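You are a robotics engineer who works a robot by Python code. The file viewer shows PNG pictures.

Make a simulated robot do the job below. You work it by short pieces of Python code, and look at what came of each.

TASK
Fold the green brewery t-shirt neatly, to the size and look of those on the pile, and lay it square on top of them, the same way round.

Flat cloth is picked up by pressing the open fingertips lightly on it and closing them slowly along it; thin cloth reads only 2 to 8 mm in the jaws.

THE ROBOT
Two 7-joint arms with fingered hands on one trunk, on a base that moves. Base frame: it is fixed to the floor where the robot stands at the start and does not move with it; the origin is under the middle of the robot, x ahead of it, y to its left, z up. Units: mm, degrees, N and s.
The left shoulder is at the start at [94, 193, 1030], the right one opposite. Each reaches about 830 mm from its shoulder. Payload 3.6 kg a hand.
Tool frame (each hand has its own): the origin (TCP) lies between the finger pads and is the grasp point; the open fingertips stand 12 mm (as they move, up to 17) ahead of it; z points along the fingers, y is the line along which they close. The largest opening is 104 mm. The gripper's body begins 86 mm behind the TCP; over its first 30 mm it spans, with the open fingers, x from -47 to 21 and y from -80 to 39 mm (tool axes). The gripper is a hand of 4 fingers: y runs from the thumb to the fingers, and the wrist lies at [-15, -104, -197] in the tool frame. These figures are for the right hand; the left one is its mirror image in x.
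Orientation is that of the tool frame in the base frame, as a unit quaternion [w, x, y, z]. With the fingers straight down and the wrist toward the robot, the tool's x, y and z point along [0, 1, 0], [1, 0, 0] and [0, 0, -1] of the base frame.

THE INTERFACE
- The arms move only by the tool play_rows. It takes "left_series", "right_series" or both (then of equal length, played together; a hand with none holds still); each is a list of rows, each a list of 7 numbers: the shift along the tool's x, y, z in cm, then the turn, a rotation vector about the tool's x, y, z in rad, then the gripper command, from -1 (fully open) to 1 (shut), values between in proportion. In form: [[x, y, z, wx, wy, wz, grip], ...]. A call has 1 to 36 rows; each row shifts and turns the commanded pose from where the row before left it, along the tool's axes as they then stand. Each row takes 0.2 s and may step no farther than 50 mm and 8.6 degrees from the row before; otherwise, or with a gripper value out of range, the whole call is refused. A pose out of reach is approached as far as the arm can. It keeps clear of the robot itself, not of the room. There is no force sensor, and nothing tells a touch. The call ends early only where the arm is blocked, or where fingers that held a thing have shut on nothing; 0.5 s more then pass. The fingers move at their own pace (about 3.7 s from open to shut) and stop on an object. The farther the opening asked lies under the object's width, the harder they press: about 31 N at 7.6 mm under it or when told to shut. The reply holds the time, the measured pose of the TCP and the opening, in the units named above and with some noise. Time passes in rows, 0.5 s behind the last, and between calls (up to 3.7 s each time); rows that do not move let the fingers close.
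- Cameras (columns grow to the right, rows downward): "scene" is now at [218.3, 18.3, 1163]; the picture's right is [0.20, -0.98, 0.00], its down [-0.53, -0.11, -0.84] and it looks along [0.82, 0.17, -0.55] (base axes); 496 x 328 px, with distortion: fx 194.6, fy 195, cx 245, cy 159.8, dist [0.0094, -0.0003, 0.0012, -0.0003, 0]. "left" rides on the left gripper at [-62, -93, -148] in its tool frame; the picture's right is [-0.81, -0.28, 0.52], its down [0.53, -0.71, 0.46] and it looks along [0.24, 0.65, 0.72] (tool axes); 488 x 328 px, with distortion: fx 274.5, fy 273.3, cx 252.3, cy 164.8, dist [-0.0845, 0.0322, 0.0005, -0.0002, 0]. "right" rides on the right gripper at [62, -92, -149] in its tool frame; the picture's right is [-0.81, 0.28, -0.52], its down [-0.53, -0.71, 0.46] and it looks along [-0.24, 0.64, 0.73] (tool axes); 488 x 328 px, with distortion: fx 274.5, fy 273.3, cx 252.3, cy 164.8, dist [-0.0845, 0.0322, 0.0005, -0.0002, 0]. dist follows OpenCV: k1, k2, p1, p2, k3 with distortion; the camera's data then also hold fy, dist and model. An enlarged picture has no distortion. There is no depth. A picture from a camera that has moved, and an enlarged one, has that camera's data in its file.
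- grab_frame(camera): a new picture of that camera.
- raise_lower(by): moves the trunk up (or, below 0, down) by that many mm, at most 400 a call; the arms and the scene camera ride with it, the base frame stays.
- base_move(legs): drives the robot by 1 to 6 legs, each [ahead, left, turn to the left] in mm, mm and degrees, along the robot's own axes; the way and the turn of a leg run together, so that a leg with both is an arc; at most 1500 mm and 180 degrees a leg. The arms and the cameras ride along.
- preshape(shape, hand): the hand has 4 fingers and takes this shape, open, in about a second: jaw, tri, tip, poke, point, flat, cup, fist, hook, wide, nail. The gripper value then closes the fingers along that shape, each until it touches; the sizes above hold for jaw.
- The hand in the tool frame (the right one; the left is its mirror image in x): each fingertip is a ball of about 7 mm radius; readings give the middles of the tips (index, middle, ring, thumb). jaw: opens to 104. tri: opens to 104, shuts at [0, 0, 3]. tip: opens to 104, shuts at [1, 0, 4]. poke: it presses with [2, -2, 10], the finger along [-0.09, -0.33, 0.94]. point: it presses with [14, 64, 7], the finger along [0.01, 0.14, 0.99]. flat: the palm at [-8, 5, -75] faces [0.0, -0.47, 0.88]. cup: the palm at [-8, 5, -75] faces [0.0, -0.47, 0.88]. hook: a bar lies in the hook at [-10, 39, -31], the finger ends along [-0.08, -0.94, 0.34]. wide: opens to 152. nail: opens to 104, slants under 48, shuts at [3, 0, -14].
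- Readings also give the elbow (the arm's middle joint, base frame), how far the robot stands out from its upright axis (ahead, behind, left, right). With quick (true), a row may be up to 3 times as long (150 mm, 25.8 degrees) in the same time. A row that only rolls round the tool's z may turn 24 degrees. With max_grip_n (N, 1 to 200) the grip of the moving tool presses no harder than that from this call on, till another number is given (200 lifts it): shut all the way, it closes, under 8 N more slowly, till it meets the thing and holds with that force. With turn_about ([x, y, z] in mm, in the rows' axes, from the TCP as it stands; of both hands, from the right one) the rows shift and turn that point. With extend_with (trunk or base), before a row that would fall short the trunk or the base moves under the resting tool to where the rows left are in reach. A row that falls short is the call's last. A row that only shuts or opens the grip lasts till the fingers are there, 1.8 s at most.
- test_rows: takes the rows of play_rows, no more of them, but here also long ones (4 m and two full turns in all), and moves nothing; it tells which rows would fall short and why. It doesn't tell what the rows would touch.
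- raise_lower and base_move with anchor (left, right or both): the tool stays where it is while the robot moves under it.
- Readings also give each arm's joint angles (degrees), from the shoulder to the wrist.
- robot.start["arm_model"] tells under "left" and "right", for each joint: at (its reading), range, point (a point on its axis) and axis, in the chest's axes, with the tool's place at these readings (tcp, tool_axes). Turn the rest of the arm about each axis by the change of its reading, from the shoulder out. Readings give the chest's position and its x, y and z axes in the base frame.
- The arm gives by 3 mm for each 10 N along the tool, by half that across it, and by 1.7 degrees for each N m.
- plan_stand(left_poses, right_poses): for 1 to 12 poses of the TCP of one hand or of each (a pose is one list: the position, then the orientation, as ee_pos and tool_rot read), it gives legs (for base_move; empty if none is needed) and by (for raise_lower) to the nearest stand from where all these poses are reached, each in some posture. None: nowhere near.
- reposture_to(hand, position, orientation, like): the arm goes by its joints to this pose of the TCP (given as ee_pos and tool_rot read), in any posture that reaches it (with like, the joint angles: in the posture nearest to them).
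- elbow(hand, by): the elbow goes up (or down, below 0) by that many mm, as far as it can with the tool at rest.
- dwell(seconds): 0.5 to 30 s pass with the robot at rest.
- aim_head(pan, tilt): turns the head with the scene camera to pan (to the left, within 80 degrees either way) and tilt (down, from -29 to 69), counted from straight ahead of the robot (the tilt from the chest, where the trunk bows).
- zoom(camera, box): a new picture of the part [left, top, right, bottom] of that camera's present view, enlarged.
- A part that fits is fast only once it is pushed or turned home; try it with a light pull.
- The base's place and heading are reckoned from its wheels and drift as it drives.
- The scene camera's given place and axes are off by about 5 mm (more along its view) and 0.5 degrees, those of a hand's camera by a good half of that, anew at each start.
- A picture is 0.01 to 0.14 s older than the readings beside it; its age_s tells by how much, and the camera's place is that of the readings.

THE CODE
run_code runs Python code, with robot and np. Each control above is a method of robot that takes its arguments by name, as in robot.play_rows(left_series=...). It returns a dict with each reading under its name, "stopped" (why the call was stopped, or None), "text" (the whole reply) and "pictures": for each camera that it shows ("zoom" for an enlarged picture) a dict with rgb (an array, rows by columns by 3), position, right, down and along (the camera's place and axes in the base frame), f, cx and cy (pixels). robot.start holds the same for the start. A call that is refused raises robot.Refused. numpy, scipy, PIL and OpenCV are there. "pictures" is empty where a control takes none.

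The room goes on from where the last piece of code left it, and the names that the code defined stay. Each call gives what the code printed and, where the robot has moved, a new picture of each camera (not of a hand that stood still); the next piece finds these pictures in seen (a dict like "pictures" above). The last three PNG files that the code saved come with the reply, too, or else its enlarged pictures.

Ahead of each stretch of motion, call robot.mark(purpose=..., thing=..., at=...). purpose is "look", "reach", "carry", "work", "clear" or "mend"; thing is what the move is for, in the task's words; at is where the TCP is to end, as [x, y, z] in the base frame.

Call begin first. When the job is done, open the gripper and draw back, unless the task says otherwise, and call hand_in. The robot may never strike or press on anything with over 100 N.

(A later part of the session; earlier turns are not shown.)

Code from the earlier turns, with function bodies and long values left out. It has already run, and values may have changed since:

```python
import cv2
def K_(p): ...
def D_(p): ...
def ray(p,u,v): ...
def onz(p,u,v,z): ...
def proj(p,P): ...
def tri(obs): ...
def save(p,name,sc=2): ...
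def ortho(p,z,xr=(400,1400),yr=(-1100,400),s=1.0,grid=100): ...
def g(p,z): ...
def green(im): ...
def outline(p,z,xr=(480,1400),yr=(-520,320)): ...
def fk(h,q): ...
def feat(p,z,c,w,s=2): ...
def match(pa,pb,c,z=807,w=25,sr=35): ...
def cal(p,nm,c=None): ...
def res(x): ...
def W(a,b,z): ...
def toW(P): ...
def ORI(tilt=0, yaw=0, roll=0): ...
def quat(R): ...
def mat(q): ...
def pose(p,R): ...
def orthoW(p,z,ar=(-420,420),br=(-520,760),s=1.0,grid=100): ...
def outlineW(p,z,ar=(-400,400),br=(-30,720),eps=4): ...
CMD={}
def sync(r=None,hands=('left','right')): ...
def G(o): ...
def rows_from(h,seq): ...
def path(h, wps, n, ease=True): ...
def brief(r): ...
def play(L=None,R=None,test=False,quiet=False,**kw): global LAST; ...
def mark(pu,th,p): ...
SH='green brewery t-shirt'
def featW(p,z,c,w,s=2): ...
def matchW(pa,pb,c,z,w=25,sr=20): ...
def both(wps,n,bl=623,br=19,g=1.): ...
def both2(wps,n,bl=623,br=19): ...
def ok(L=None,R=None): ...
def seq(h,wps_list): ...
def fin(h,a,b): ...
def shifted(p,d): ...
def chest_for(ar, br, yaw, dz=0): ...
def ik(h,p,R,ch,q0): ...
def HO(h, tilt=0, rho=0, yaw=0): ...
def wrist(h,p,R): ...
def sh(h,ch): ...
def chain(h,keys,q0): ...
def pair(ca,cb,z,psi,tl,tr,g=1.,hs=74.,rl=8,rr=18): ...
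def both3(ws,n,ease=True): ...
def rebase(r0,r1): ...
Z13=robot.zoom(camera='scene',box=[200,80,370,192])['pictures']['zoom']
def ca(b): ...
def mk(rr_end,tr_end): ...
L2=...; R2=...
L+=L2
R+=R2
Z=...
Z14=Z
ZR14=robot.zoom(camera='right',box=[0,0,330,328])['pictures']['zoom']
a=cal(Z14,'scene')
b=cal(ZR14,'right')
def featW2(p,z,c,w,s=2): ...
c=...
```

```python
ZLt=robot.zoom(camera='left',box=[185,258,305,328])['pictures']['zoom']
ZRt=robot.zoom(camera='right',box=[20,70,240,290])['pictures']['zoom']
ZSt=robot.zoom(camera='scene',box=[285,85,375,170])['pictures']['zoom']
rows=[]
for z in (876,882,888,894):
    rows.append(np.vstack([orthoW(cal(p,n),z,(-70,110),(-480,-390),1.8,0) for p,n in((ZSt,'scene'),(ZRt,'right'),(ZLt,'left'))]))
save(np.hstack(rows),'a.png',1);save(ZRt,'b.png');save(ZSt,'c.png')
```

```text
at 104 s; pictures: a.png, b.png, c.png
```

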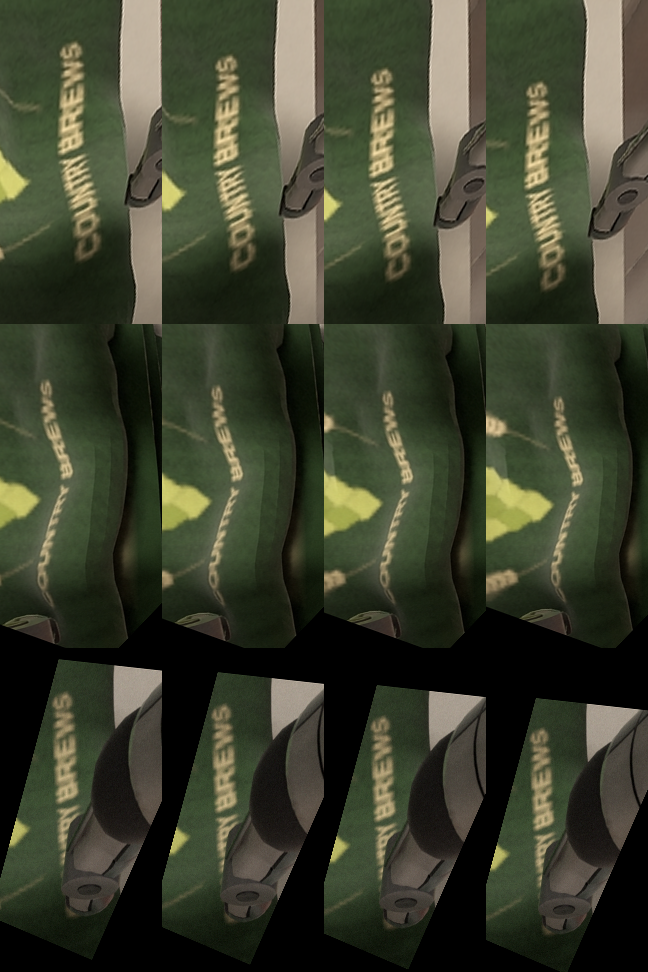

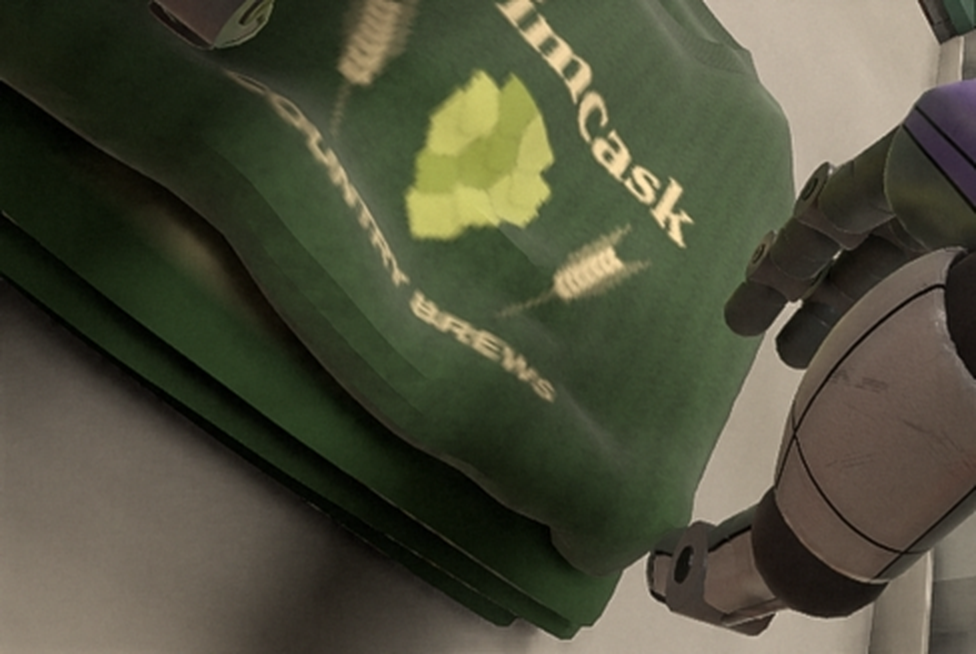

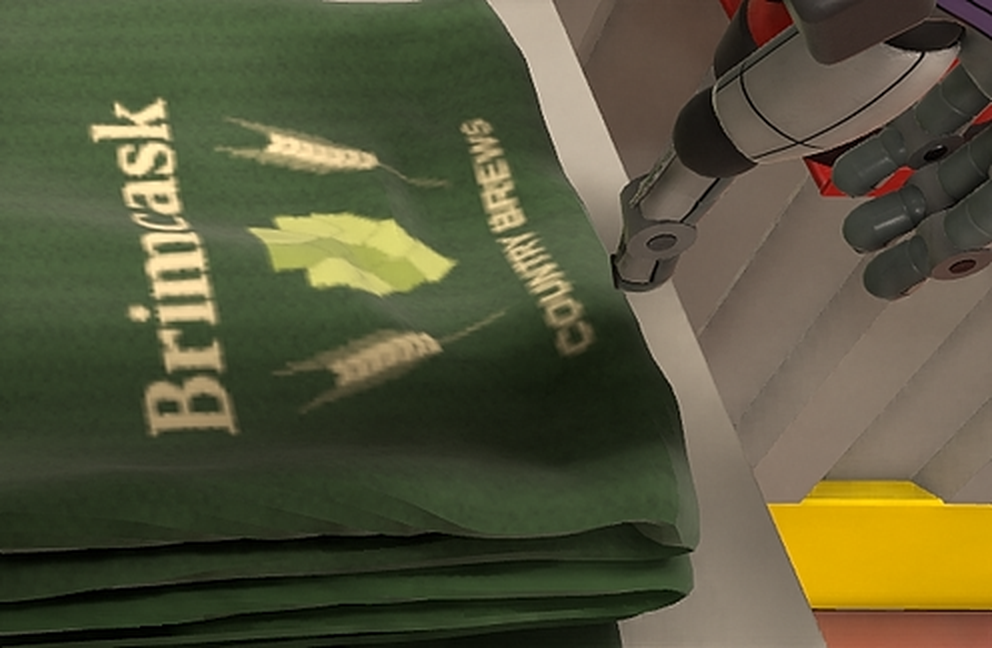

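```python
RLp=HO('left',0,6,3.5);RRp=HO('right',0,18,3.5)
def pat(h,a,b,Rm,z):
    return seq(h,[([(W(a,b,935),Rm,-1.)],8,True),([(W(a,b,z),Rm,-1.)],6,True),([(W(a,b,z),Rm,-1.)],3,False),([(W(a,b,950),Rm,-1.)],5,True)])
L=pat('left',-38,-381,RLp,877);R=pat('right',104,-373,RRp,878)
for s_ in(L,R):
    for i in range(len(s_)): s_[i]=(s_[i][0],s_[i][1],-1.)
if ok(L,R):
    mark('work',SH,W(104,-373,878));r=play(L,R)
    Z15=robot.zoom(camera='scene',box=[170,60,400,213])['pictures']['zoom'];save(Z15,'a.png')
    ZR15=robot.zoom(camera='right',box=[0,0,330,328])['pictures']['zoom'];save(ZR15,'b.png')
```

```text
stopped: None t 109.1 chest [511.7, -689.4, 1165.1]
left W [ -38.3 -380.8  950.5] err [-0.3  0.2  0.5] rot err [ 0. -0. -0.] gap 96.2 tips [[-6.4, 56.8, 3.3], [11.2, 58.8, 3.8], [28.0, 59.1, 1.0], [0.1, -59.2, 1.3]] q [114.2, 4.2, -84.5, 77.0, 88.7, -56.8, -17.4]
right W [ 103.2 -373.1  950.5] err [-0.8 -0.1  0.5] rot err [ 0.2  0.  -0. ] gap 96.3 tips [[6.3, 58.0, 3.4], [-10.9, 59.2, 4.1], [-26.9, 59.5, -0.8], [0.0, -58.6, 2.4]] q [105.7, 36.3, -64.8, 60.7, 103.5, -73.5, -81.0]
at 110 s; pictures: scene, right, left, a.png, b.png
```

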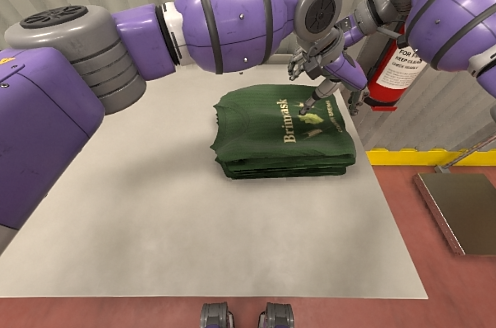

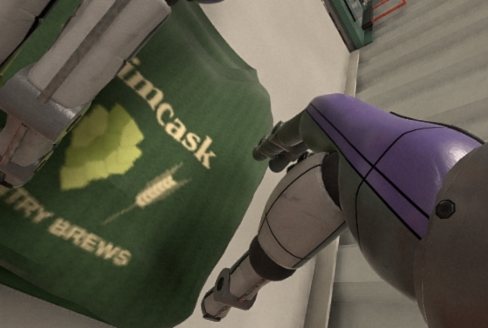

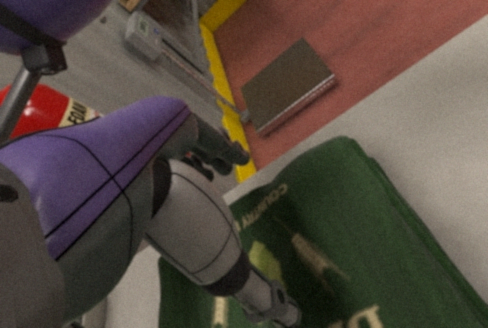

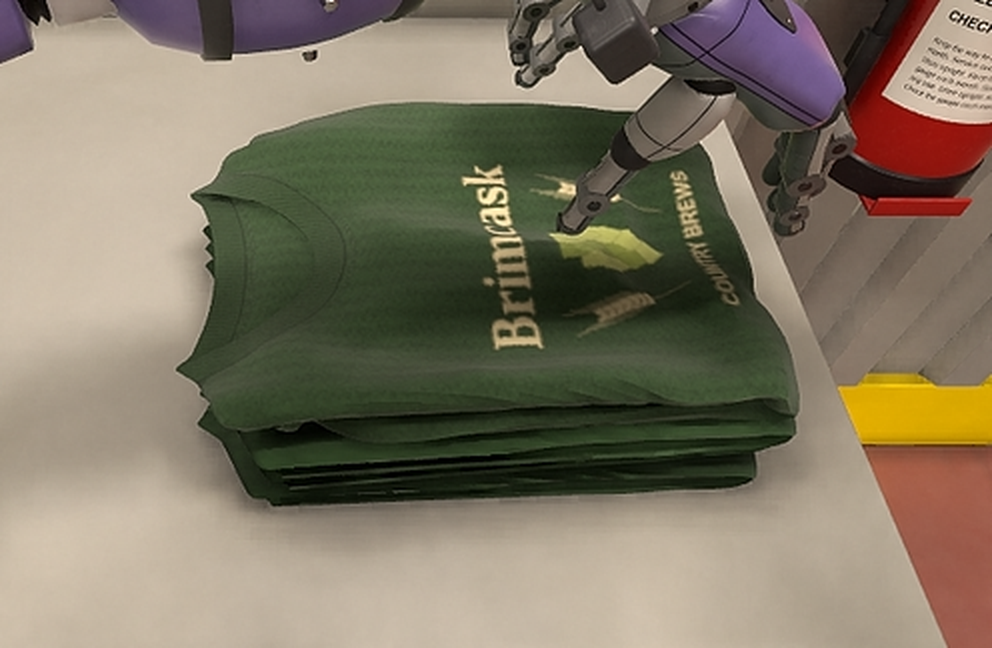

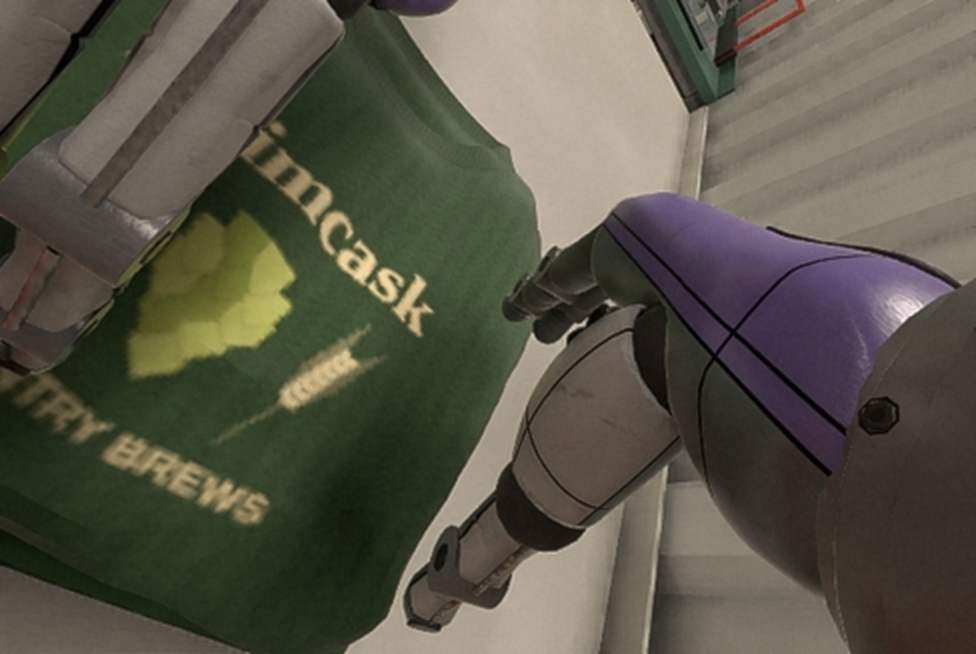

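```python
L=path('left',[(W(-110,-290,1000),HO('left',0,5,12),-1.),(W(-190,-40,1020),HO('left',0,0,40),-1.)],12)
R=path('right',[(W(20,-420,1005),HO('right',0,12,-10),-1.),(W(-150,-530,1020),HO('right',0,0,-45),-1.)],12)
if ok(L,R):
    mark('clear',SH,R[-1][0]);r=play(L,R)
    Z16=robot.zoom(camera='scene',box=[190,70,380,196])['pictures']['zoom'];save(Z16,'a.png')
    S16=dict(r['pictures'])
    save(np.hstack([orthoW(cal(Z13,'scene'),850,(-200,200),(-500,-60),1.4,50),orthoW(cal(Z16,'scene'),875,(-200,200),(-500,-60),1.4,50)]),'b.png',1)
```

```text
stopped: None t 114.5 chest [511.8, -689.4, 1165.0]
left W [-190.3  -40.  1020.2] err [-0.3  0.   0.2] rot err [-0.2 -0.1 -0.1] gap 96.2 tips [[-6.4, 56.8, 3.3], [11.2, 58.8, 3.8], [28.0, 59.1, 1.0], [0.1, -59.2, 1.3]] q [119.7, 79.1, -74.7, 143.1, 92.8, -63.4, 16.7]
right W [-150.7 -530.  1021. ] err [-0.7  0.   1. ] rot err [ 0.  -0.3  0.1] gap 96.3 tips [[6.3, 58.0, 3.4], [-10.9, 59.2, 4.1], [-26.9, 59.5, -0.8], [0.0, -58.6, 2.4]] q [100.7, 97.3, -60.8, 120.3, 111.0, -63.7, -23.0]
at 115 s; pictures: scene, right, left, a.png, b.png
```

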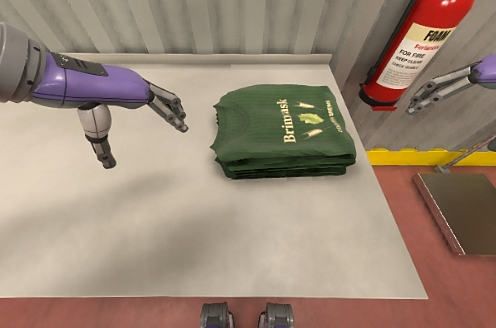

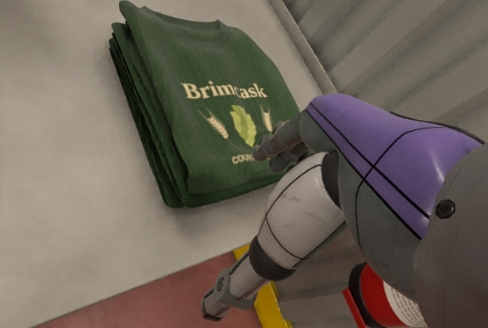

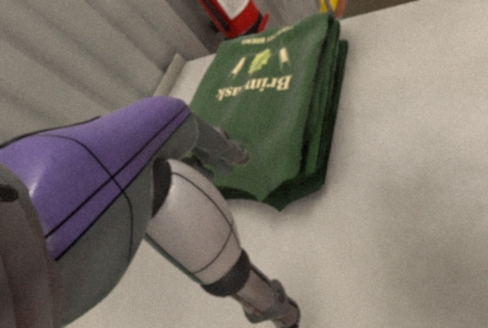

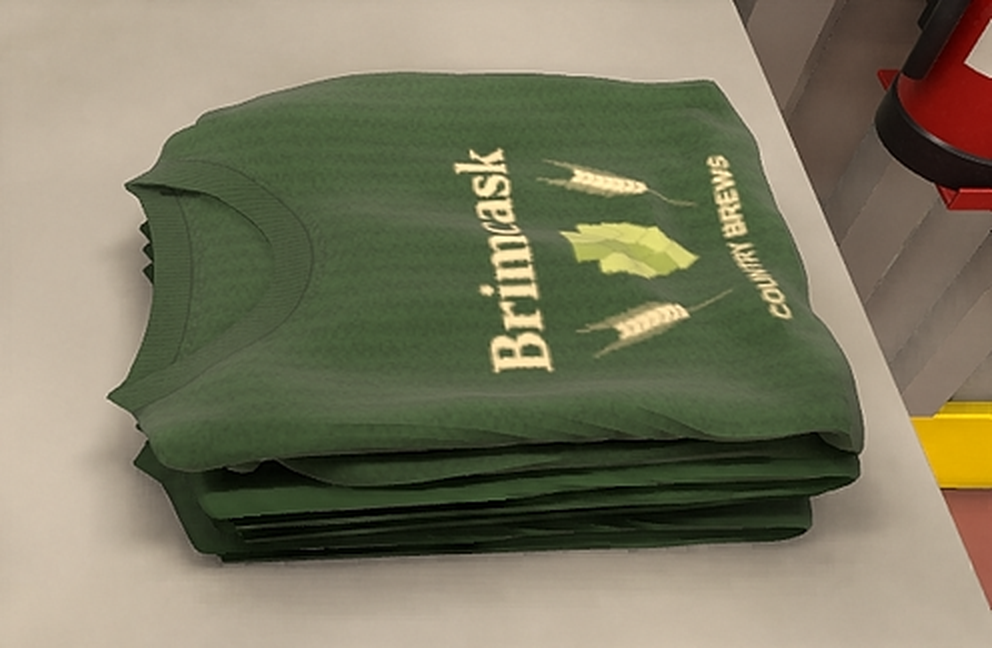

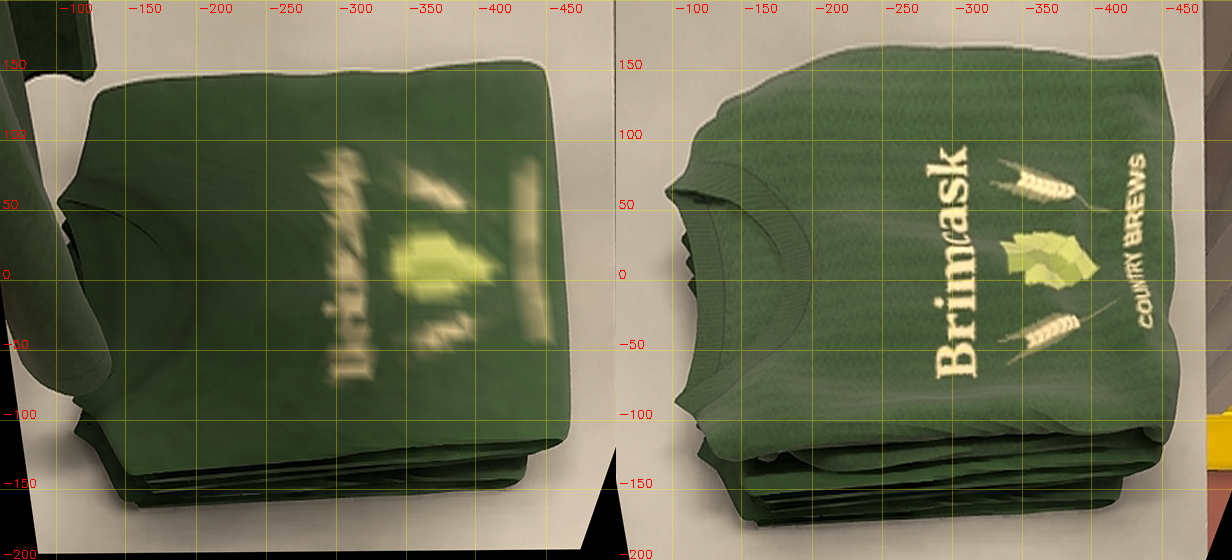

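Request:
hand_in()

```text
Handed in.
```

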